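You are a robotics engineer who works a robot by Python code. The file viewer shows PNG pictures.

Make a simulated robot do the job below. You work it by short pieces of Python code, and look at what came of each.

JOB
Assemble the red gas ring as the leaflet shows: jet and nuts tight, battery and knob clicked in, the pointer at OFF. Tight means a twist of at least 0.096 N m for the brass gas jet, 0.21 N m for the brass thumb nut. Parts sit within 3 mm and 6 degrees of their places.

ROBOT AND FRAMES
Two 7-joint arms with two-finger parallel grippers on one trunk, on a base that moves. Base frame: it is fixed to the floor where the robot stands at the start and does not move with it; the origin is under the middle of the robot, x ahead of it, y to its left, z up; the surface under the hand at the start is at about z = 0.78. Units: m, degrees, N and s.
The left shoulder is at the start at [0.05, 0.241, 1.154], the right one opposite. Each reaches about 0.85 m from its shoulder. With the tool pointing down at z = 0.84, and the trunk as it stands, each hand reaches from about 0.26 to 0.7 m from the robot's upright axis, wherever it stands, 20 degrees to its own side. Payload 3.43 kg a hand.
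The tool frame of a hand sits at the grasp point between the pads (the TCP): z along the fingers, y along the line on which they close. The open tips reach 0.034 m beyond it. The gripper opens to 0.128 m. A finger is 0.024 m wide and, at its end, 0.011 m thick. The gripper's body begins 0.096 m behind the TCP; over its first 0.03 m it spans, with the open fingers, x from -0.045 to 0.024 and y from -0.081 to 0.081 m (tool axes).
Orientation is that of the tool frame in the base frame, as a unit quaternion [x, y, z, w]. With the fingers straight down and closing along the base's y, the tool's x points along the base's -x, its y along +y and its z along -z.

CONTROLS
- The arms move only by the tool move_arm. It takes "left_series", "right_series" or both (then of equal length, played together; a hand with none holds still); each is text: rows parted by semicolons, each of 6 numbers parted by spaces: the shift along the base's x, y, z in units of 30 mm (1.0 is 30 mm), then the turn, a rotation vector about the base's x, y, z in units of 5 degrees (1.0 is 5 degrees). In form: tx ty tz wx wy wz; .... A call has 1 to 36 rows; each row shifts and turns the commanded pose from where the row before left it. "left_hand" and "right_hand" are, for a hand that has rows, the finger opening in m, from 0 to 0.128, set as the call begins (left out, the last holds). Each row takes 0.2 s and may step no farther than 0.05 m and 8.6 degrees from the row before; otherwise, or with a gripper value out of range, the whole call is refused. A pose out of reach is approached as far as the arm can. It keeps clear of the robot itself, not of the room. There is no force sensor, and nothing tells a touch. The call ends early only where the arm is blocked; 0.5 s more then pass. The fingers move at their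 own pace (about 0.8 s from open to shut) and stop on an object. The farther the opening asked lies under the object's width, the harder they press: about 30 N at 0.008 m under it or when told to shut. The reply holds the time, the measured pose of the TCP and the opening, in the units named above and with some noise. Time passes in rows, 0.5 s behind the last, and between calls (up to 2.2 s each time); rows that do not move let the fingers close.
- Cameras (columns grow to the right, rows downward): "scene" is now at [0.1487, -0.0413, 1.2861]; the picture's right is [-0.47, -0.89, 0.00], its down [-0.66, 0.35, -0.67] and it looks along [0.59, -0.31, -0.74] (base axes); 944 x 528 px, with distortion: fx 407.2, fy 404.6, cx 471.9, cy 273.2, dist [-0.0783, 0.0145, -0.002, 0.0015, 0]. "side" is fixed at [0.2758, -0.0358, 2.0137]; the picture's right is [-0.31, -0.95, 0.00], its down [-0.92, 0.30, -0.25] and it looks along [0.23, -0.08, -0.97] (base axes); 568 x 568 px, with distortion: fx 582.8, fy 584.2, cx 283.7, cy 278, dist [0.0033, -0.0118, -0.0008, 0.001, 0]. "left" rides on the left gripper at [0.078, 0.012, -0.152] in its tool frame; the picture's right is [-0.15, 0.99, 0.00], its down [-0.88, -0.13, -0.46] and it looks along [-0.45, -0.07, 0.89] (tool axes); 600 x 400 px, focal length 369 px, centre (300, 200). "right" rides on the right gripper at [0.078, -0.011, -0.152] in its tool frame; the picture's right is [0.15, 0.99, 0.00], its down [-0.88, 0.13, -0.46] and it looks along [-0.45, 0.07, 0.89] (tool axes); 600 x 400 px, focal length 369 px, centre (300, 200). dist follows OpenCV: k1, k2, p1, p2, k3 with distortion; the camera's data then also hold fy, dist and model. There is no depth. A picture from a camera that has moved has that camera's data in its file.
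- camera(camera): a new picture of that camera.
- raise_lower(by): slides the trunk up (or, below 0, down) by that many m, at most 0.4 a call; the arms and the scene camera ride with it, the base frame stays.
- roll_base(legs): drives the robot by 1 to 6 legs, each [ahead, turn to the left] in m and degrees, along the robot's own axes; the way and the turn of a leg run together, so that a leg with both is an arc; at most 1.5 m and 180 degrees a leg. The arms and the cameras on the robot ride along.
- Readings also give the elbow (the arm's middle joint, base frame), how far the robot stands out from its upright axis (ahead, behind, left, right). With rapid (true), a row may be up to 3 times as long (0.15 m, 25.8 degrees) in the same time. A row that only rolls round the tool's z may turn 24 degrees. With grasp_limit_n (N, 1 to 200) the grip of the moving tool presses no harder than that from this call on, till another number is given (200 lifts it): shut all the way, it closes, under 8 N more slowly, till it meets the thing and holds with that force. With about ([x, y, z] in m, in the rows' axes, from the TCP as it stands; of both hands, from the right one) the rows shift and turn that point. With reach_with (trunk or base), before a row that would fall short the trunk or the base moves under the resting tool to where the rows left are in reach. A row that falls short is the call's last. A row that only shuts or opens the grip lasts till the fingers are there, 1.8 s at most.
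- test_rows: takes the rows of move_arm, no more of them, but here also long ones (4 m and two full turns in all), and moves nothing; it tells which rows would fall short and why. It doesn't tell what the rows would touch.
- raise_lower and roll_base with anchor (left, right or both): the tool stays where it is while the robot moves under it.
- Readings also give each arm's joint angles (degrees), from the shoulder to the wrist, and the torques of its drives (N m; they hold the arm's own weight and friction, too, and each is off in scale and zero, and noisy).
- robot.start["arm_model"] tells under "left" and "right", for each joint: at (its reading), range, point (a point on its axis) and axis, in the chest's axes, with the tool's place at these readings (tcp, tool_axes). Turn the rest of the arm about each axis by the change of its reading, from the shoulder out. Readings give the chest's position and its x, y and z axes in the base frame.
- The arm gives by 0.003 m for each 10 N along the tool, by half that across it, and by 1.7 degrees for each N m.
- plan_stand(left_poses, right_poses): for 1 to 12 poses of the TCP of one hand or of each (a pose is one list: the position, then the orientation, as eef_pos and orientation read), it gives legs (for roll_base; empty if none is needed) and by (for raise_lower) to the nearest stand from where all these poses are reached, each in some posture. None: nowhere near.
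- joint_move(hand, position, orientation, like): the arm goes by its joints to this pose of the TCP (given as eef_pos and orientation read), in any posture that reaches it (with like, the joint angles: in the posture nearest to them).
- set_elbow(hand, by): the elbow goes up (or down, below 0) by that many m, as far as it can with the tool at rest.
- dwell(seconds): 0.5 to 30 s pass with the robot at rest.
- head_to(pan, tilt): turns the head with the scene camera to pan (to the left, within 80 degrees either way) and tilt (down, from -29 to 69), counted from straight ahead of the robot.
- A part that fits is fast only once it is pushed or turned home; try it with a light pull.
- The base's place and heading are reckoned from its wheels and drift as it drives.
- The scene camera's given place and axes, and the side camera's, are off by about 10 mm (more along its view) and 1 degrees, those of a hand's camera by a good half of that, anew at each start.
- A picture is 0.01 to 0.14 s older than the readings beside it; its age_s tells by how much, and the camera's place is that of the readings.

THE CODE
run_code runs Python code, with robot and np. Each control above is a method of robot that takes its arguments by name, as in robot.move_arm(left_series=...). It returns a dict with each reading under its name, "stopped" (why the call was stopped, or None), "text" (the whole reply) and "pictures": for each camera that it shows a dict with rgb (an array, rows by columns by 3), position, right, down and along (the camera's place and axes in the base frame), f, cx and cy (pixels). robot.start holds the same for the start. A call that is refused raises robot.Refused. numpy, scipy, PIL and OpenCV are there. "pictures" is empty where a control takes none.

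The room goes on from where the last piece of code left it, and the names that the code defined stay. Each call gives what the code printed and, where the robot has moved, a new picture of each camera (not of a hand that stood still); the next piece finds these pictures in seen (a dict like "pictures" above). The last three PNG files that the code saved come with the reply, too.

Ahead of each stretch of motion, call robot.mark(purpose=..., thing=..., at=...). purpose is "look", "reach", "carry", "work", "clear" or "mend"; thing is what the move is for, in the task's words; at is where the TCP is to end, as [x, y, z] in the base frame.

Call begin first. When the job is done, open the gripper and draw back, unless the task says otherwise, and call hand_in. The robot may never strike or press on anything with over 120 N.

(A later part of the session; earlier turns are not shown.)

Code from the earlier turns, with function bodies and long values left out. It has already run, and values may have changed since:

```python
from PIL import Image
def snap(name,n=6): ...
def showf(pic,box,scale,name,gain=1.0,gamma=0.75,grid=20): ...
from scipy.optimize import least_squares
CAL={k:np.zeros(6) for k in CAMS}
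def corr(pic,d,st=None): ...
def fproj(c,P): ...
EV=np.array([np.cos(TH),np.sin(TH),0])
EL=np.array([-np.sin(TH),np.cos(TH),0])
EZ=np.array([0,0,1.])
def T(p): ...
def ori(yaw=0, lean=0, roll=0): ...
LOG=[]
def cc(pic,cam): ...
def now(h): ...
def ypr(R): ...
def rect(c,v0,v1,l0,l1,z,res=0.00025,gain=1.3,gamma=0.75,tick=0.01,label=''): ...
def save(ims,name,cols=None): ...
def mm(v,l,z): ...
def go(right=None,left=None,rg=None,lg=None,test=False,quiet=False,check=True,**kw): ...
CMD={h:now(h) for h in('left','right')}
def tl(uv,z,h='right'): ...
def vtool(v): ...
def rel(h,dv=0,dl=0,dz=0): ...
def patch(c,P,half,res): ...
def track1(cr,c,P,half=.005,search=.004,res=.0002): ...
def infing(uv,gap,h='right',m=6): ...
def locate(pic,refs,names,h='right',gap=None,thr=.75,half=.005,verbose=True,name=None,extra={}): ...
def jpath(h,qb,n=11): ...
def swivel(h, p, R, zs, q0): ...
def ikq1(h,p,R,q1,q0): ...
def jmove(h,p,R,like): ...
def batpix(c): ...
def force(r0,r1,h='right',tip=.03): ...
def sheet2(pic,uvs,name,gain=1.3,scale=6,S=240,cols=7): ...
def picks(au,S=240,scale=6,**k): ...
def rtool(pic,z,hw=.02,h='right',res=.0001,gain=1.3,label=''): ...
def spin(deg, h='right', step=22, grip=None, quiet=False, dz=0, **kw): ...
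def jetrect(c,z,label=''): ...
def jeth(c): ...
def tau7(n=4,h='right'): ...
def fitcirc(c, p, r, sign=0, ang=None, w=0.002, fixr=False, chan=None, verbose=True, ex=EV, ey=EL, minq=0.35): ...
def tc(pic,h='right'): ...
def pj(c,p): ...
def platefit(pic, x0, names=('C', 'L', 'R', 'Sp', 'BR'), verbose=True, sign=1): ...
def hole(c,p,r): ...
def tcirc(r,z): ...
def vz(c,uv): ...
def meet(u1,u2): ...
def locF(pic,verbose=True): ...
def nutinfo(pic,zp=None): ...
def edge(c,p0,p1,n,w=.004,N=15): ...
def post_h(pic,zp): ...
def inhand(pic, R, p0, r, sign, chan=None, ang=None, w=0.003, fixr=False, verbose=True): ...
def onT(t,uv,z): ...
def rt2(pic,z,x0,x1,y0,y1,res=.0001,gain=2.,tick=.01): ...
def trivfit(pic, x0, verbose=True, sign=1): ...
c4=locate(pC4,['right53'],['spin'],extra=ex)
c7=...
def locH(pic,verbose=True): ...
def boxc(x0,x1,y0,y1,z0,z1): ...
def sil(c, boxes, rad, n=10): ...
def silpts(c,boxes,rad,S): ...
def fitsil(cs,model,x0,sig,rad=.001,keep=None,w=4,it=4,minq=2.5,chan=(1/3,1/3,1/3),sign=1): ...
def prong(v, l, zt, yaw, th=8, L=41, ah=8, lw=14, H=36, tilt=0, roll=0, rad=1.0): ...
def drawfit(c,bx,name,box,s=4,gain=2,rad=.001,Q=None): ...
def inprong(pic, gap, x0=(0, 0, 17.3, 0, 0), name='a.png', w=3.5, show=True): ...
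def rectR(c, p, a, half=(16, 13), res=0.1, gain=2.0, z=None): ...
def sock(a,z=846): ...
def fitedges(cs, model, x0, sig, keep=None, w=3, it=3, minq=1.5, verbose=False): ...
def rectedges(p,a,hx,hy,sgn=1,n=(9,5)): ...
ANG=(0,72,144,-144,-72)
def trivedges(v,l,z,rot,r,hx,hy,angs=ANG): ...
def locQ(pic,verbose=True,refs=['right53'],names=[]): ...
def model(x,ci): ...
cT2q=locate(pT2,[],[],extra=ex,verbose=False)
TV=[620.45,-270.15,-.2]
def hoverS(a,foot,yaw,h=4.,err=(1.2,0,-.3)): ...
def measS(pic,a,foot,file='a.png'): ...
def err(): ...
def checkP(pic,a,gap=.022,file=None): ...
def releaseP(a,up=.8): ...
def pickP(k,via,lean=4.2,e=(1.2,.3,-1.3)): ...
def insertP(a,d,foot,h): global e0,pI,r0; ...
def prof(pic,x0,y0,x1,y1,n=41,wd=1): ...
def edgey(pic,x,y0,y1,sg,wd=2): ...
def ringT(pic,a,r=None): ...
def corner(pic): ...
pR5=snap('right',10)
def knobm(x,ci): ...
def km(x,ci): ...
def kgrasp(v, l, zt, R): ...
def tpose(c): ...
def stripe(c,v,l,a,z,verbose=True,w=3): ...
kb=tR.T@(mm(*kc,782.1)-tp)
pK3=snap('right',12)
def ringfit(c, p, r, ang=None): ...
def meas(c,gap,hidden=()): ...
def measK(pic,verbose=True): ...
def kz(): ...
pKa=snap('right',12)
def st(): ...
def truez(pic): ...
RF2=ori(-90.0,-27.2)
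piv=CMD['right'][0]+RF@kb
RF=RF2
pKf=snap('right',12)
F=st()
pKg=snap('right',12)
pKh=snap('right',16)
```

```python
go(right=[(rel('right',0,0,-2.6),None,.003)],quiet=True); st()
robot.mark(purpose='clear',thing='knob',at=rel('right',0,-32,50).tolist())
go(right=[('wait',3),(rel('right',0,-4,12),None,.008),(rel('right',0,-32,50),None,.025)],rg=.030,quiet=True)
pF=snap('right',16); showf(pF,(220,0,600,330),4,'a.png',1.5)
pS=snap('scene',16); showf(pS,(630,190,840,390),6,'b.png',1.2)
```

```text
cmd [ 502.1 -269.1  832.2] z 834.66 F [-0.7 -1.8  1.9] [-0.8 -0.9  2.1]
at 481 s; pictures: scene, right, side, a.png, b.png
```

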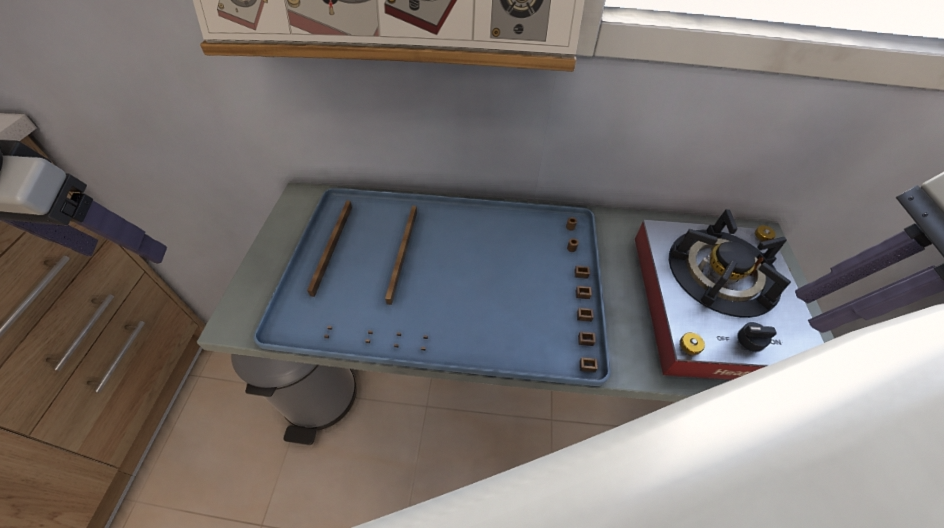

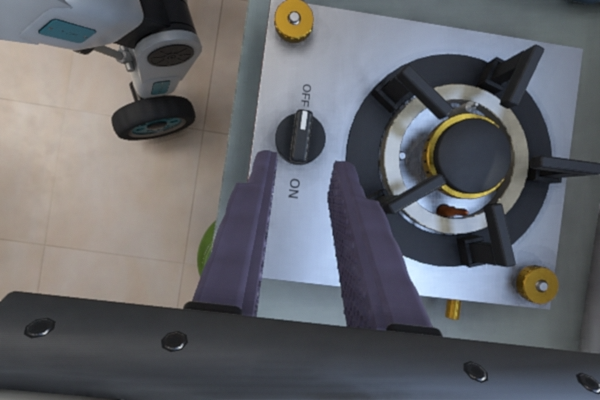

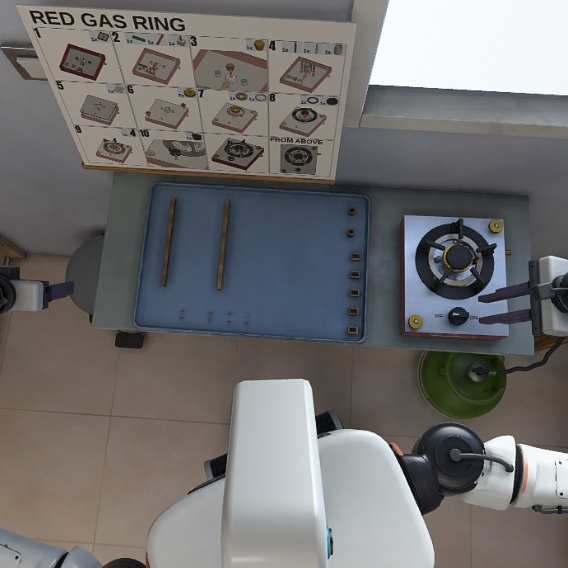

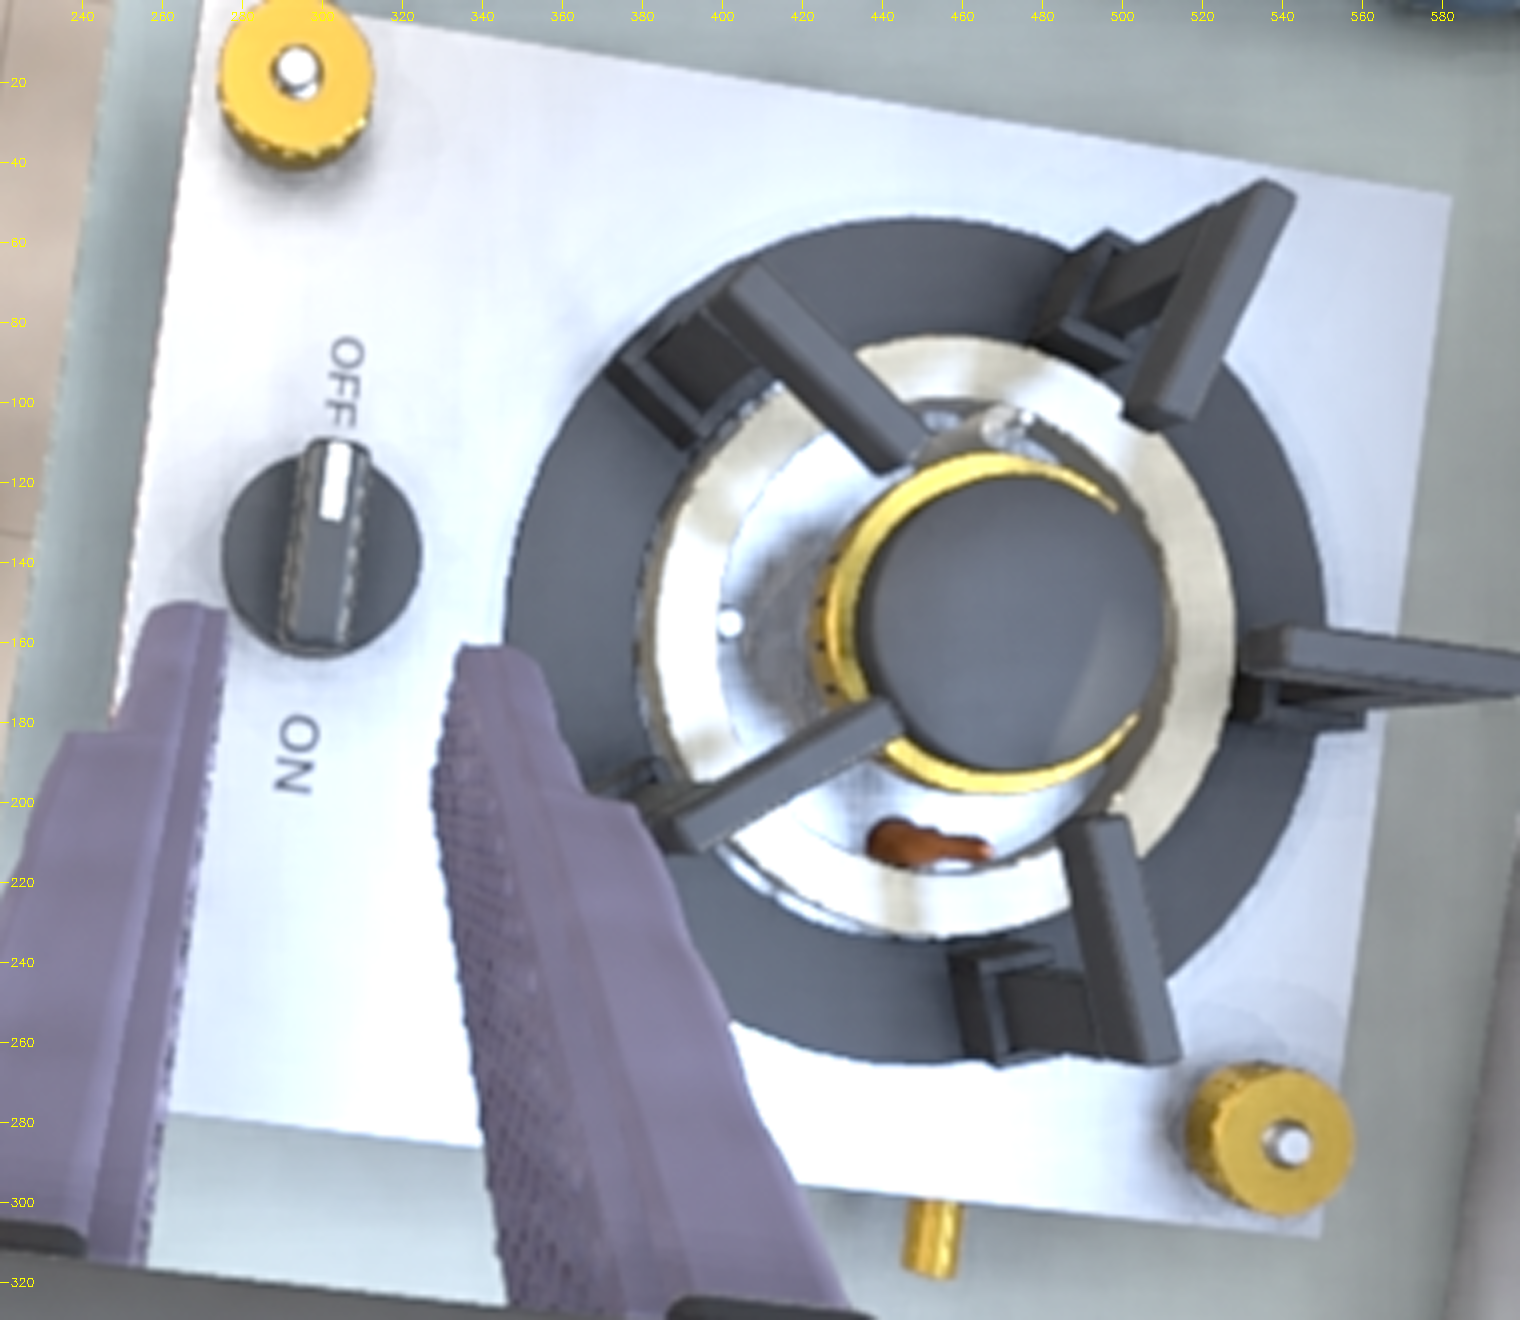

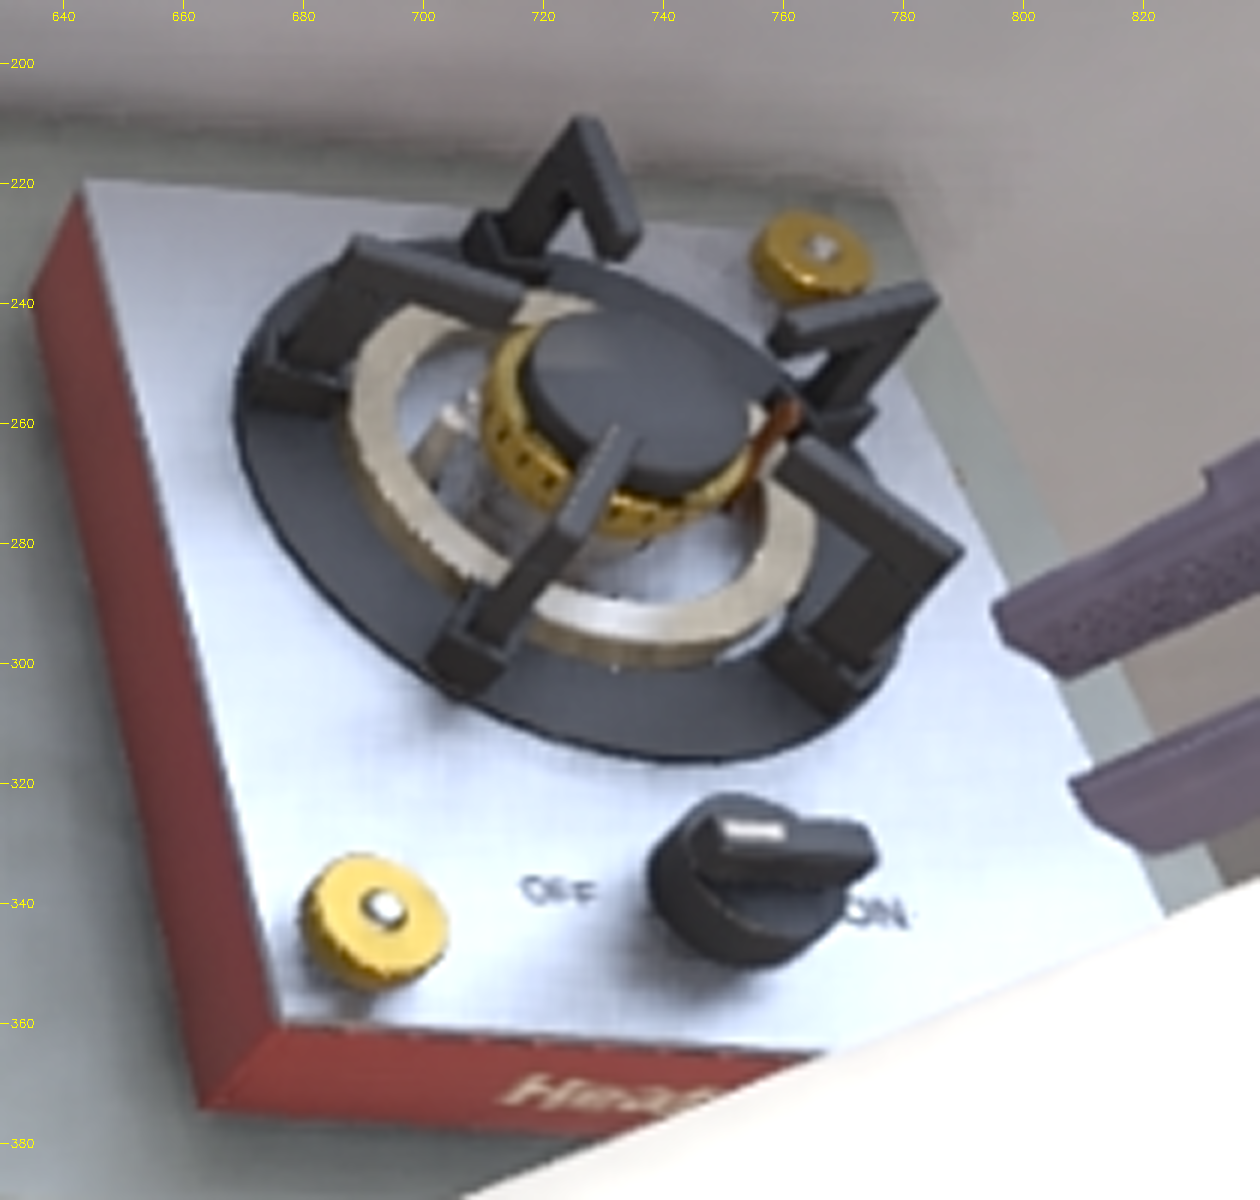

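```python
def locP(pic,gap,hid=('spin',)):
    c=cc(pic,'right'); U=meas(c,gap,hid); PP={'OFF':[502.6,-229.4,832.5],'ON':[502.6,-301.8,832.5],'postF':[486.6,-185.2,844.5],'qF':[580.2,-270.8,837.3]}
    P=np.array([mm(*PP[n]) for n in U]); uv=np.array(list(U.values())); sv=np.array([.0012]*3+[np.radians(.1)]*3)
    s=least_squares(lambda d:np.r_[(fproj(corr(pic,CAL['right']+d),P)-uv).ravel()/.3,d/sv],np.zeros(6),x_scale=.01)
    c=corr(pic,CAL['right']+s.x); print({n:np.round(e,1).tolist() for n,e in zip(U,fproj(c,P)-uv)}); return c
cF=locP(pF,.03); cG2=locP(pKg,.011); cR5=locP(pR5,.022)
stripe(cF,502.2,-260,90,861.3); fitcirc(cF,mm(502.2,-269.8,850),.018,1,ang=np.r_[np.arange(-50,50,5),np.arange(130,230,5)],w=.002)
for c,nm in((cF,'F'),(cG2,'G'),(cR5,'R5')):
    print(nm)
    dd=T(mm(620,-270,840)-c['position']); a0=np.degrees(np.arctan2(dd[1],dd[0]))
    an=np.arange(0,360,4) if nm!='R5' else np.arange(80,240,4)
    an2=[a for a in an if min(abs((a-b+180)%360-180) for b in ANG)>14]
    far=[a for a in an2 if abs((a-a0+180)%360-180)<100 or nm=='R5']
    print(' drip',end=' '); fitcirc(c,mm(620.6,-270.5,841.5),.057,-1,ang=far,w=.003,fixr=True)
    print(' trivet',end=' '); fitcirc(c,mm(620.5,-270.2,836.3),.0812,1,ang=far,w=.003,fixr=True)
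    print(' cap',end=' '); fitcirc(c,mm(619.7,-269.5,868),.026,1,ang=[a for a in an if abs((a-a0+180)%360-180)<110 or nm=='R5'],w=.002,chan=(1,0,-1),fixr=True)
cs=[cF,cG2,cR5]; gp=[.03,.011,.022]; fits={}
for a in ANG:
    b=np.radians(a-.2); er=np.array([np.cos(b),np.sin(b)]); et=np.array([-er[1],er[0]]); S=np.array(TV[:2])+70*er
    use=[i for i,c in enumerate(cs) if 10<pj(c,mm(*(S-er*15),885))[0]<590 and 10<pj(c,mm(*(S-er*15),885))[1]<285]
    def mdl(y,ci):
        q=S+er*y[4]-er*51*np.sin(np.radians(y[0]))+et*y[1]; return prong(q[0],q[1],887.8+y[3],a-.2+180+y[2],7.54,40.5,11.2,14,H=36,tilt=y[0])
    out=[]
    for t0 in(0,4):
        y,res,d=fitsil([cs[i] for i in use],mdl,[t0,0,0,0,0],[4,1,1,1,.4],keep=lambda ci,u,P: not infing(u,gp[use[ci]],'right'),w=2.5,it=3,minq=8); out.append((res,y,sum(len(q[0]) for q in d)))
    res,y,n=min(out,key=lambda o:(o[0]+.1)/o[2]); fits[a]=mdl(y,0); print(a,use,'tilt,side,yaw,dz,dr',np.round(y,2),round(res,2),n)
drawfit(cF,sum(fits.values(),[]),'a.png',(360,30,600,280),6,1.6)
```

```text
{'OFF': [0.1, 0.0], 'ON': [0.2, 0.2], 'postF': [0.0, -0.2], 'qF': [-0.3, -0.0]}
{'OFF': [0.1, -0.1], 'ON': [0.1, 0.2], 'postF': [-0.0, -0.1], 'qF': [-0.2, -0.0]}
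{'ON': [0.2, 0.2], 'postF': [-0.0, -0.2], 'qF': [-0.1, -0.0]}
stripe [ 501.81 -259.77   89.49    6.22    1.77] 0.08 32
circle [ 501.56 -270.23  850.  ] r 17.86 n 40 res 0.09
F
 drip circle [ 620.87 -269.2   841.5 ] r 57.0 n 25 res 0.13
 trivet circle [ 619.25 -269.21  836.3 ] r 81.2 n 25 res 0.05
 cap circle [ 618.48 -269.22  868.  ] r 26.0 n 35 res 0.31
G
 drip circle [ 620.24 -268.68  841.5 ] r 57.0 n 25 res 0.19
 trivet circle [ 618.81 -269.3   836.3 ] r 81.2 n 20 res 0.04
 cap circle [ 619.41 -269.04  868.  ] r 26.0 n 55 res 0.22
R5
 drip circle [ 621.54 -269.33  841.5 ] r 57.0 n 24 res 0.13
 trivet circle [ 619.74 -269.37  836.3 ] r 81.2 n 24 res 0.07
 cap circle [ 619.46 -269.43  868.  ] r 26.0 n 40 res 0.1
0 [0] tilt,side,yaw,dz,dr [ 4.74  0.83 -0.17  0.13  0.02] 0.09 16
72 [0, 1, 2] tilt,side,yaw,dz,dr [ 1.85  0.97  0.31 -0.2   0.31] 0.14 120
144 [0, 1, 2] tilt,side,yaw,dz,dr [1.09 0.07 0.42 0.32 1.52] 0.28 104
-144 [0, 1, 2] tilt,side,yaw,dz,dr [ 3.76 -0.97 -0.1  -0.26  0.17] 0.18 104
-72 [0] tilt,side,yaw,dz,dr [ 5.42 -0.47 -0.33 -0.09 -0.63] 0.11 42
at 481 s; pictures: a.png
```

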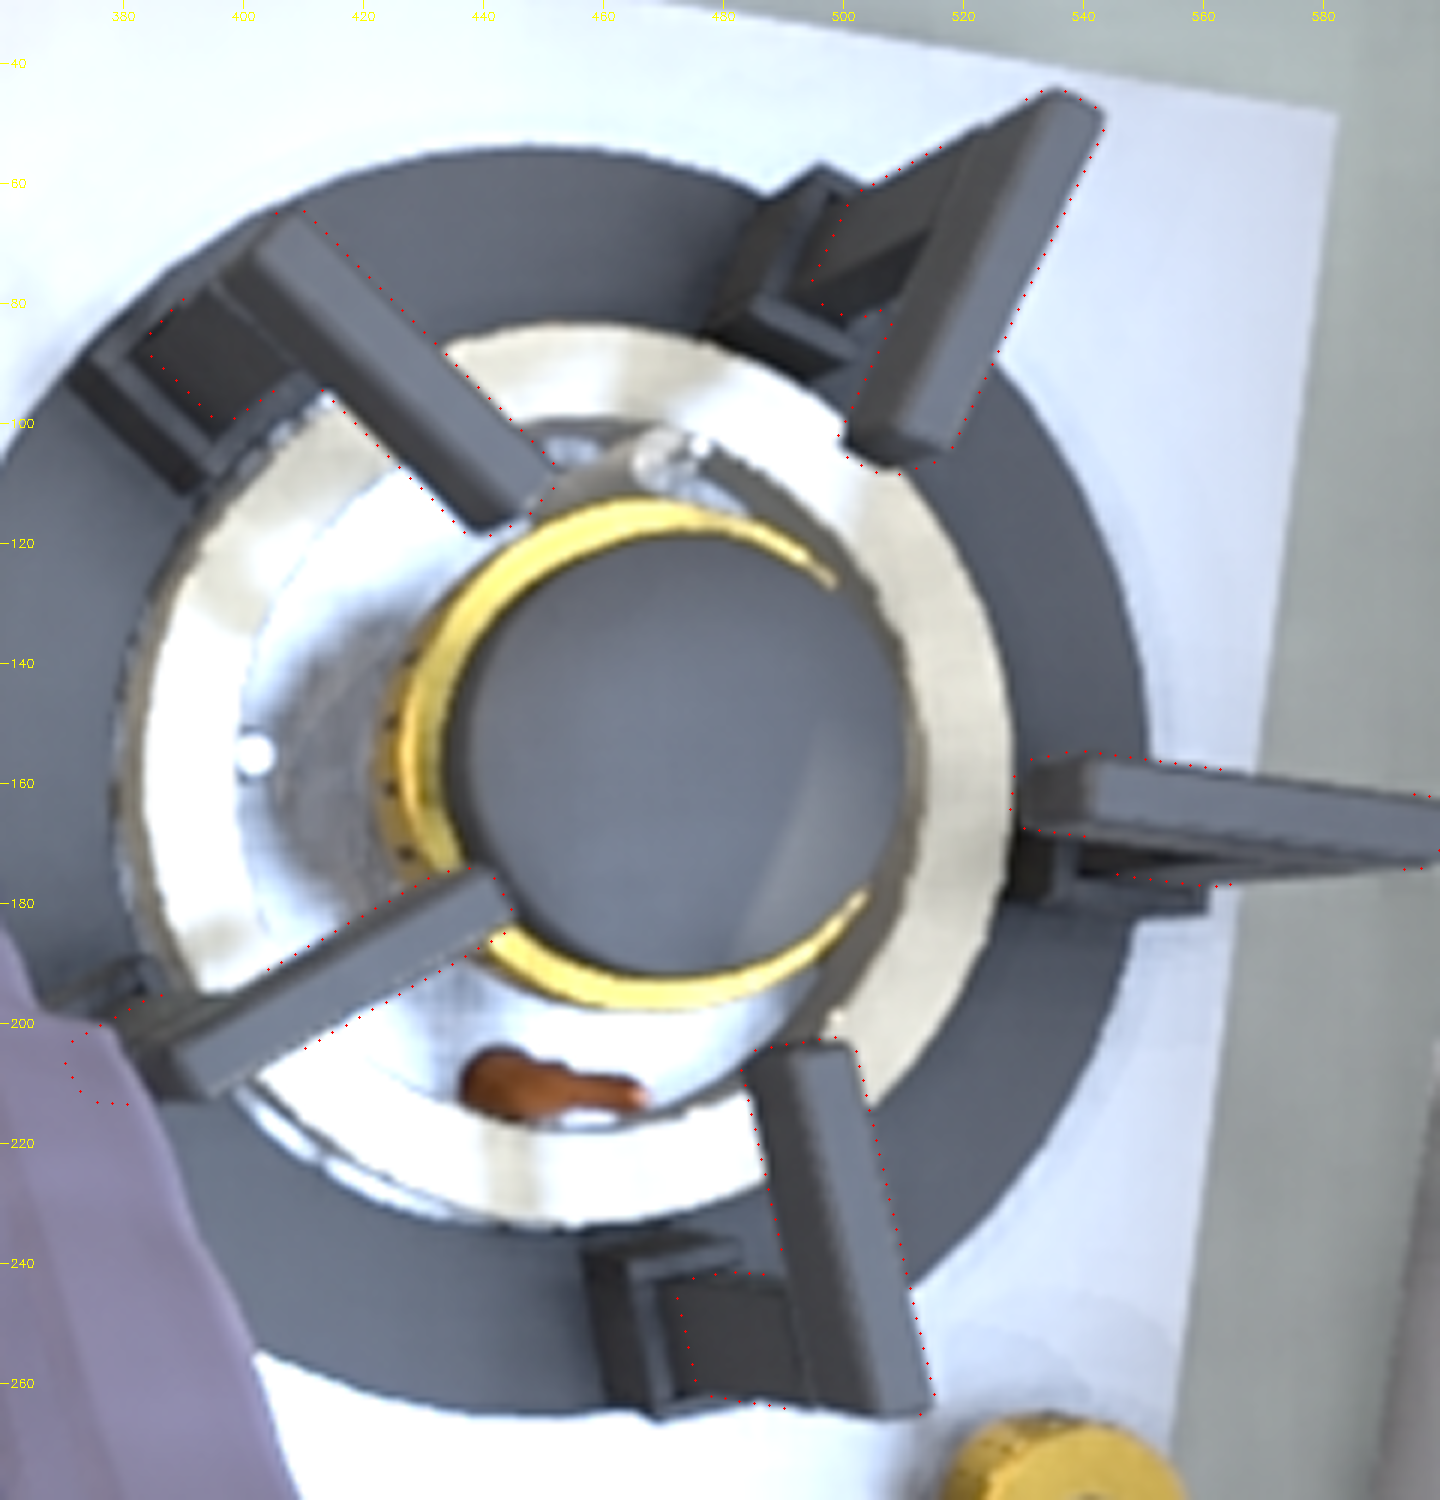

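```python
cA=locP(pKa,.011); cB3=locP(pK3,.011); cR4=locP(pR4,.022); cR3=locP(pR3,.022)
def ringall(c,gap,r=81.2,z=836.3,an=None):
    an=np.radians([a for a in np.arange(0,360,3) if min(abs((a-b+180)%360-180) for b in ANG)>11])
    def mdl(x,ci):
        N=np.cos(an)[:,None]*EV+np.sin(an)[:,None]*EL
        return mm(x[0],x[1],z)+N*x[2]/1000,N,np.cross(EZ,N)
    x,res,d=fitedges([c],mdl,[620,-269.8,r],[2,2,1],keep=lambda ci,u,P: not infing(u,gap,'right') and u[1]<290,w=4,minq=8); return np.round(x,2),round(res,2),len(d[0][0])
for nm,c,g in(('T2',cT2q,.09),('c4',c4,.051),('c7',c7,.059),('R3',cR3,.022),('R4',cR4,.022),('R5',cR5,.022),('K3',cB3,.011),('F',cF,.03)): print(nm,ringall(c,g))
save([rect(c,.53,.71,-.36,-.18,.887,.0002,1.6,label=nm) for nm,c in(('F',cF),('R5',cR5))],'a.png',2)
```

```text
{'OFF': [0.1, -0.0], 'ON': [0.2, 0.2], 'postF': [-0.0, -0.1], 'qF': [-0.2, -0.1]}
{'OFF': [0.1, -0.0], 'ON': [0.0, 0.1], 'postF': [0.0, -0.1], 'qF': [-0.2, -0.0]}
{'OFF': [0.7, 0.0], 'postF': [-0.5, -0.1], 'qF': [-0.2, 0.1]}
{'OFF': [-0.1, 0.3], 'postF': [0.0, -0.2], 'qF': [0.1, -0.1]}
T2 (array([ 619.61, -269.59,   81.44]), np.float64(0.11), 51)
c4 (array([ 620.23, -268.74,   81.39]), np.float64(0.19), 50)
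c7 (array([ 620.33, -268.88,   81.42]), np.float64(0.11), 52)
R3 (array([ 620.3 , -269.5 ,   81.42]), np.float64(0.1), 39)
R4 (array([ 620.18, -269.81,   81.26]), np.float64(0.1), 38)
R5 (array([ 619.85, -269.43,   81.31]), np.float64(0.1), 41)
K3 (array([ 618.58, -269.5 ,   81.35]), np.float64(0.11), 49)
F (array([ 618.99, -269.34,   81.41]), np.float64(0.11), 60)
at 481 s; pictures: a.png
```

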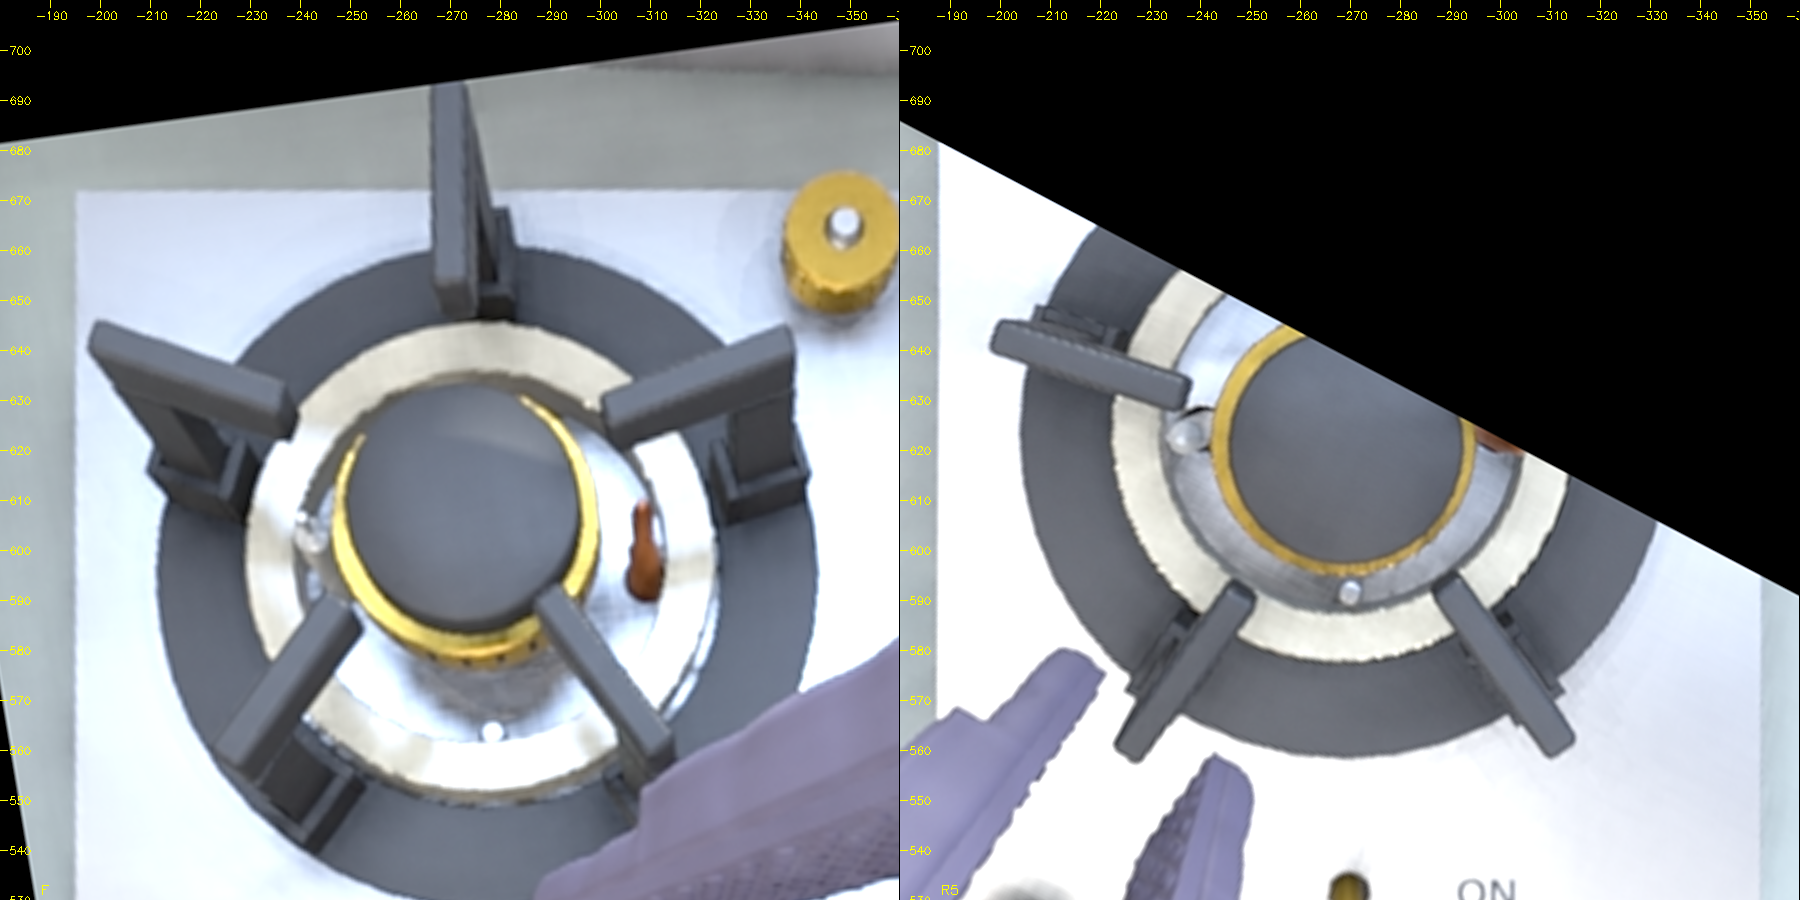

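```python
pe_=mm(455,-310,1015)
robot.mark(purpose='clear',thing='red gas ring',at=pe_.tolist())
go(right=[(rel('right',-8,0,25),None,.025),(pe_,ori(-90,-15),.035)],rg=.08,grasp_limit_n=200)
pF2=snap('right',12); showf(pF2,(0,0,600,400),2.4,'a.png',1.4)
pD2=snap('side',12); s0=robot.start['pictures']['side']
a=np.array(Image.fromarray(s0['rgb']).crop((80,160,560,370)).resize((1440,630),Image.BICUBIC)); b=np.array(Image.fromarray(pD2['rgb']).crop((80,160,560,370)).resize((1440,630),Image.BICUBIC))
save([a,b],'b.png',1)
```

```text
Traceback (most recent call last):
  File "code249", line 3, in <module>
    go(right=[(rel('right',-8,0,25),None,.025),(pe_,ori(-90,-15),.035)],rg=.08,grasp_limit_n=200)
    ~~^^^^^^^^^^^^^^^^^^^^^^^^^^^^^^^^^^^^^^^^^^^^^^^^^^^^^^^^^^^^^^^^^^^^^^^^^^^^^^^^^^^^^^^^^^^
  File "code28", line 24, in go
    for h in Ps: status(h)
                 ~~~~~~^^^
  File "code15", line 32, in status
    p,R=now(h); pm,Rm=meas(h); OFF.append((h,R.T@(pm-p)))
                      ~~~~^^^
TypeError: meas() missing 1 required positional argument: 'gap'
at 482 s; pictures: scene, right, side
```

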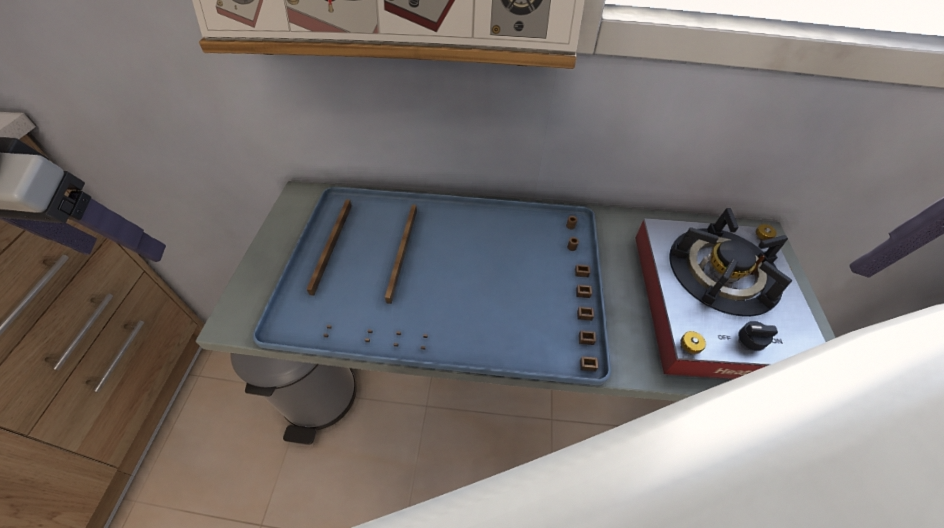

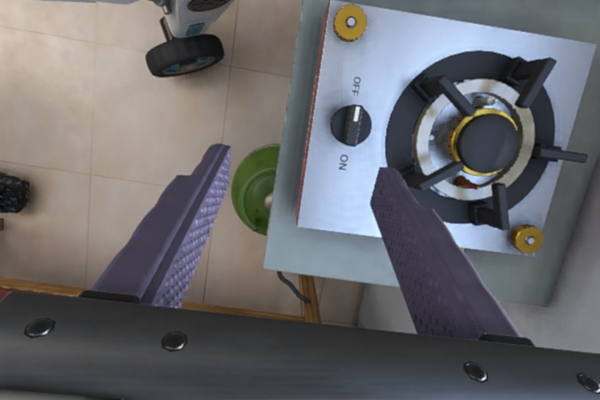

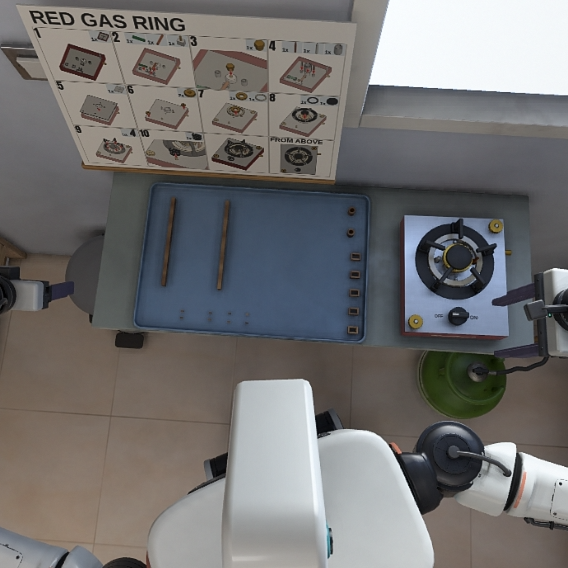

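```python
r=LOG[-1]; print(r['stopped'],np.round(T(np.array(r['right_eef_pos']))*1000),r['right_finger_gap'],np.round(T(np.array(r['left_eef_pos']))*1000),r['left_finger_gap'])
pF2=snap('right',12); showf(pF2,(280,0,600,280),4,'a.png',1.3)
pD2=snap('side',12); s0=robot.start['pictures']['side']
a=np.array(Image.fromarray(s0['rgb']).crop((0,140,568,430)).resize((1420,725),Image.BICUBIC)); b=np.array(Image.fromarray(pD2['rgb']).crop((0,140,568,430)).resize((1420,725),Image.BICUBIC))
save([a,b],'b.png',1)
```

```text
None [ 455. -310. 1017.] 0.0795 [500. 546. 946.] 0.0935
at 482 s; pictures: a.png, b.png
```

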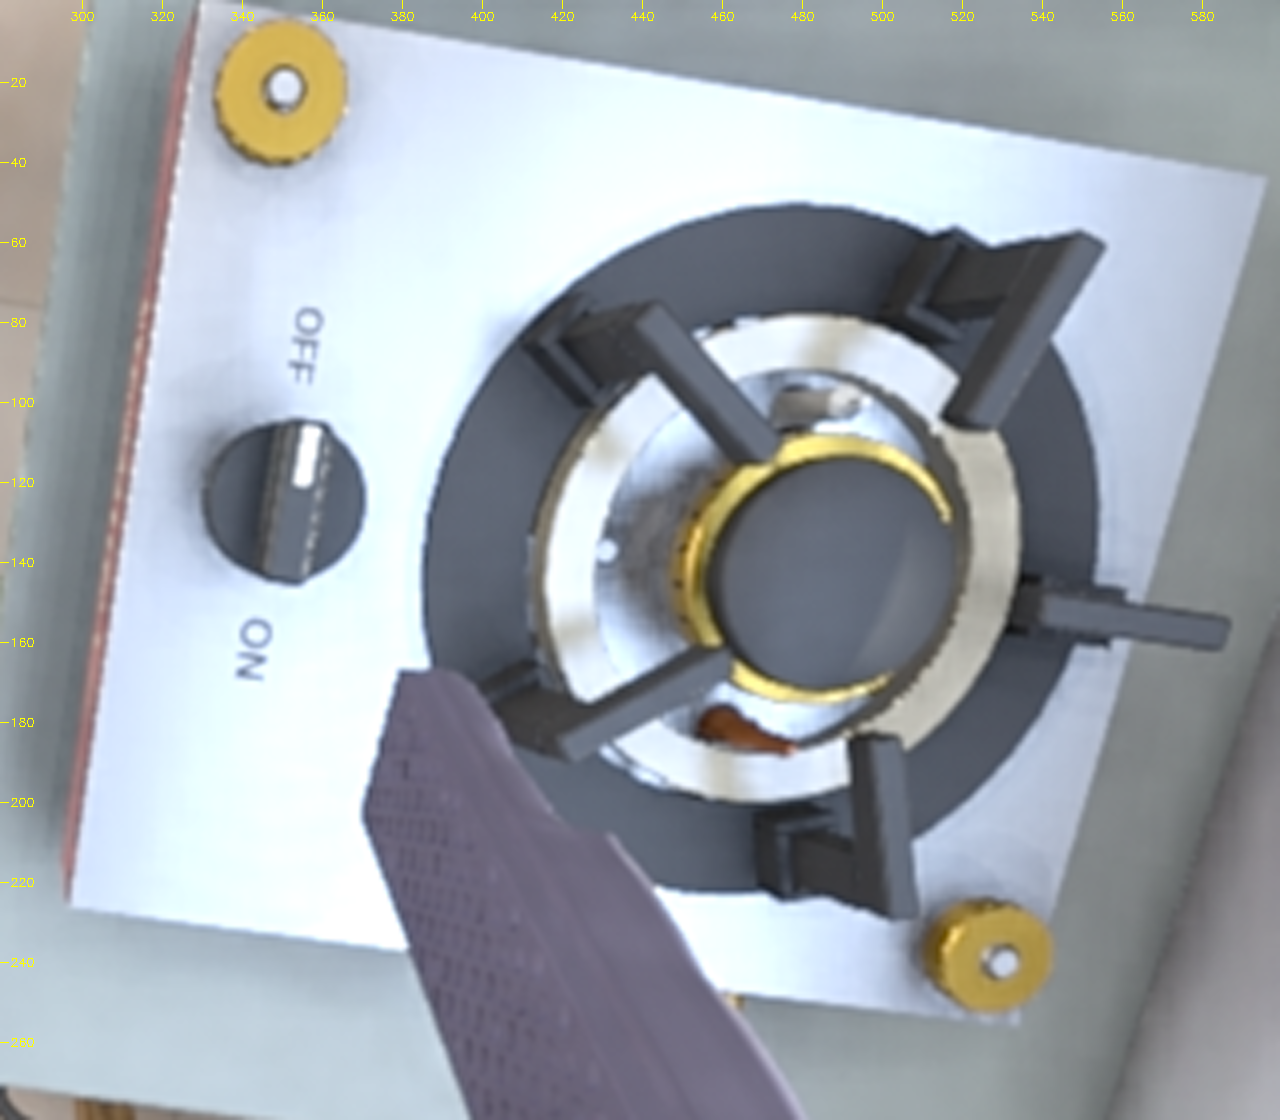

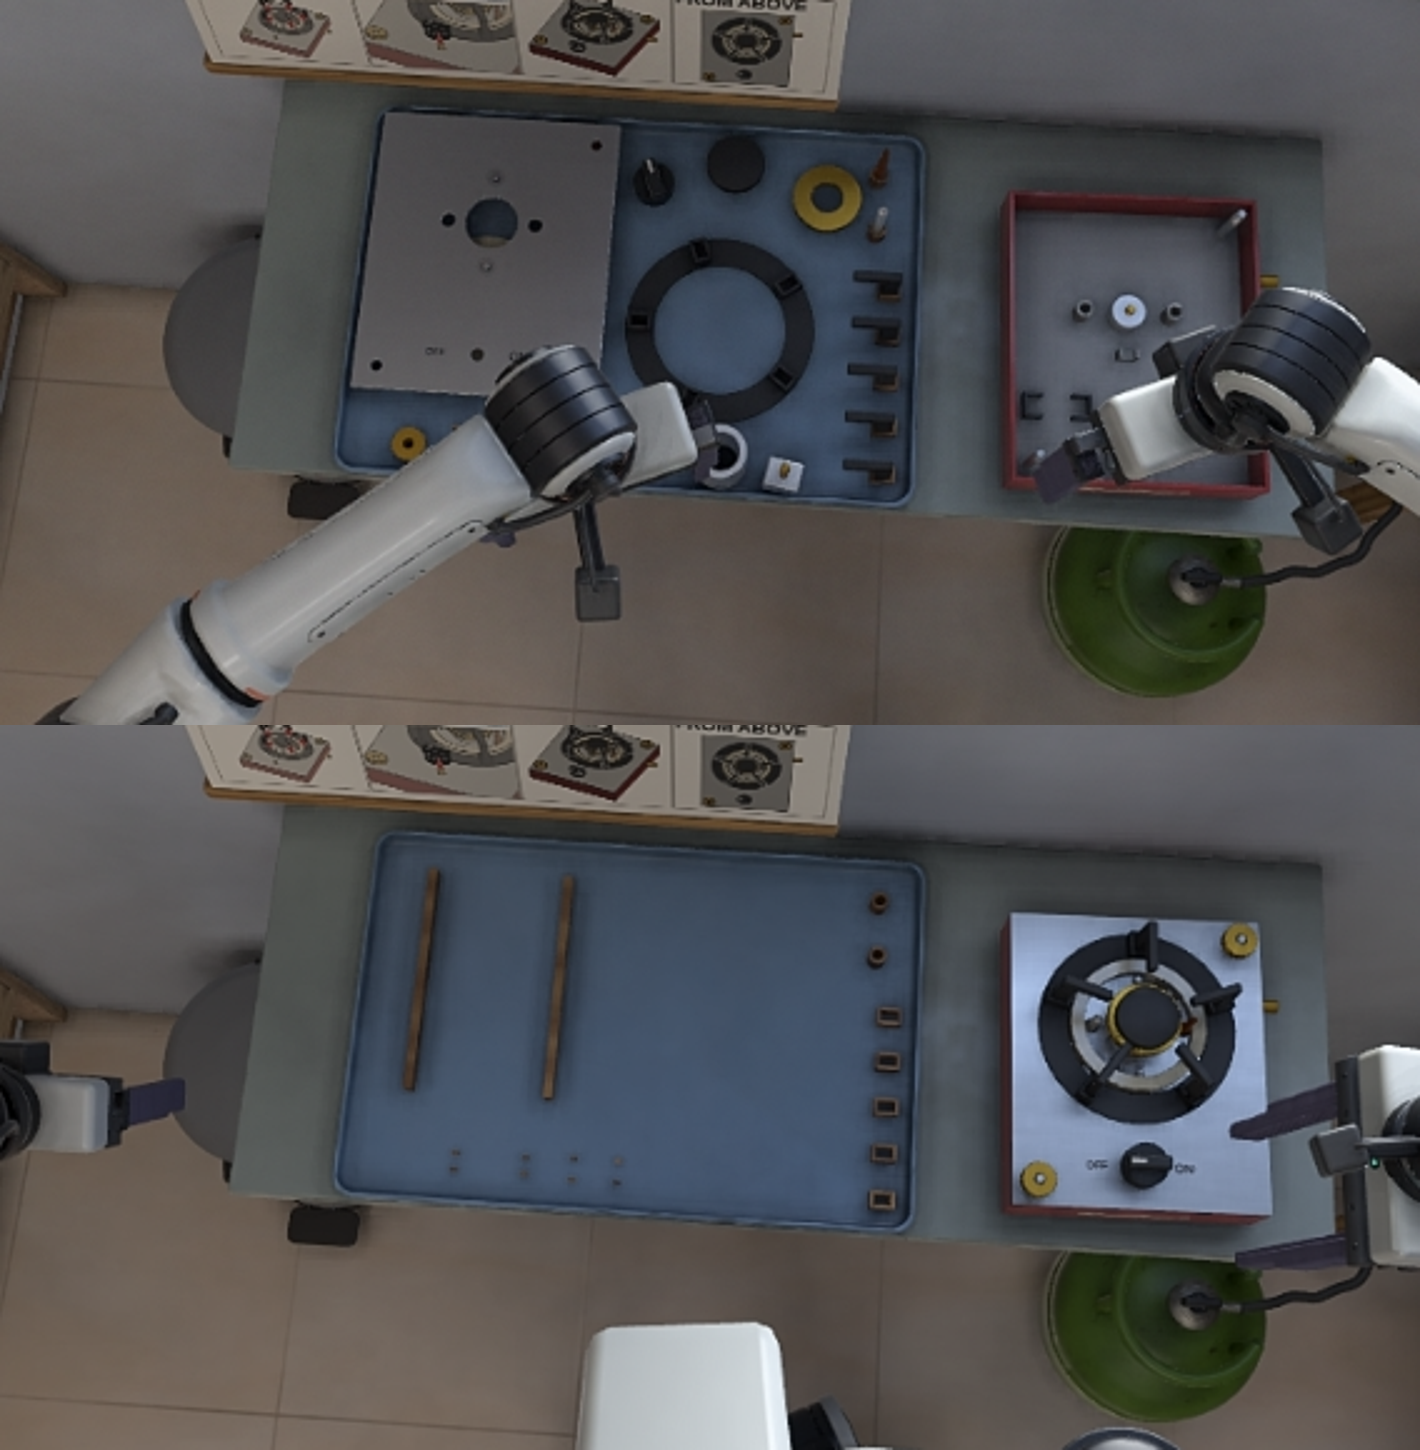

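Request:
hand_in()

```text
Handed in.
```

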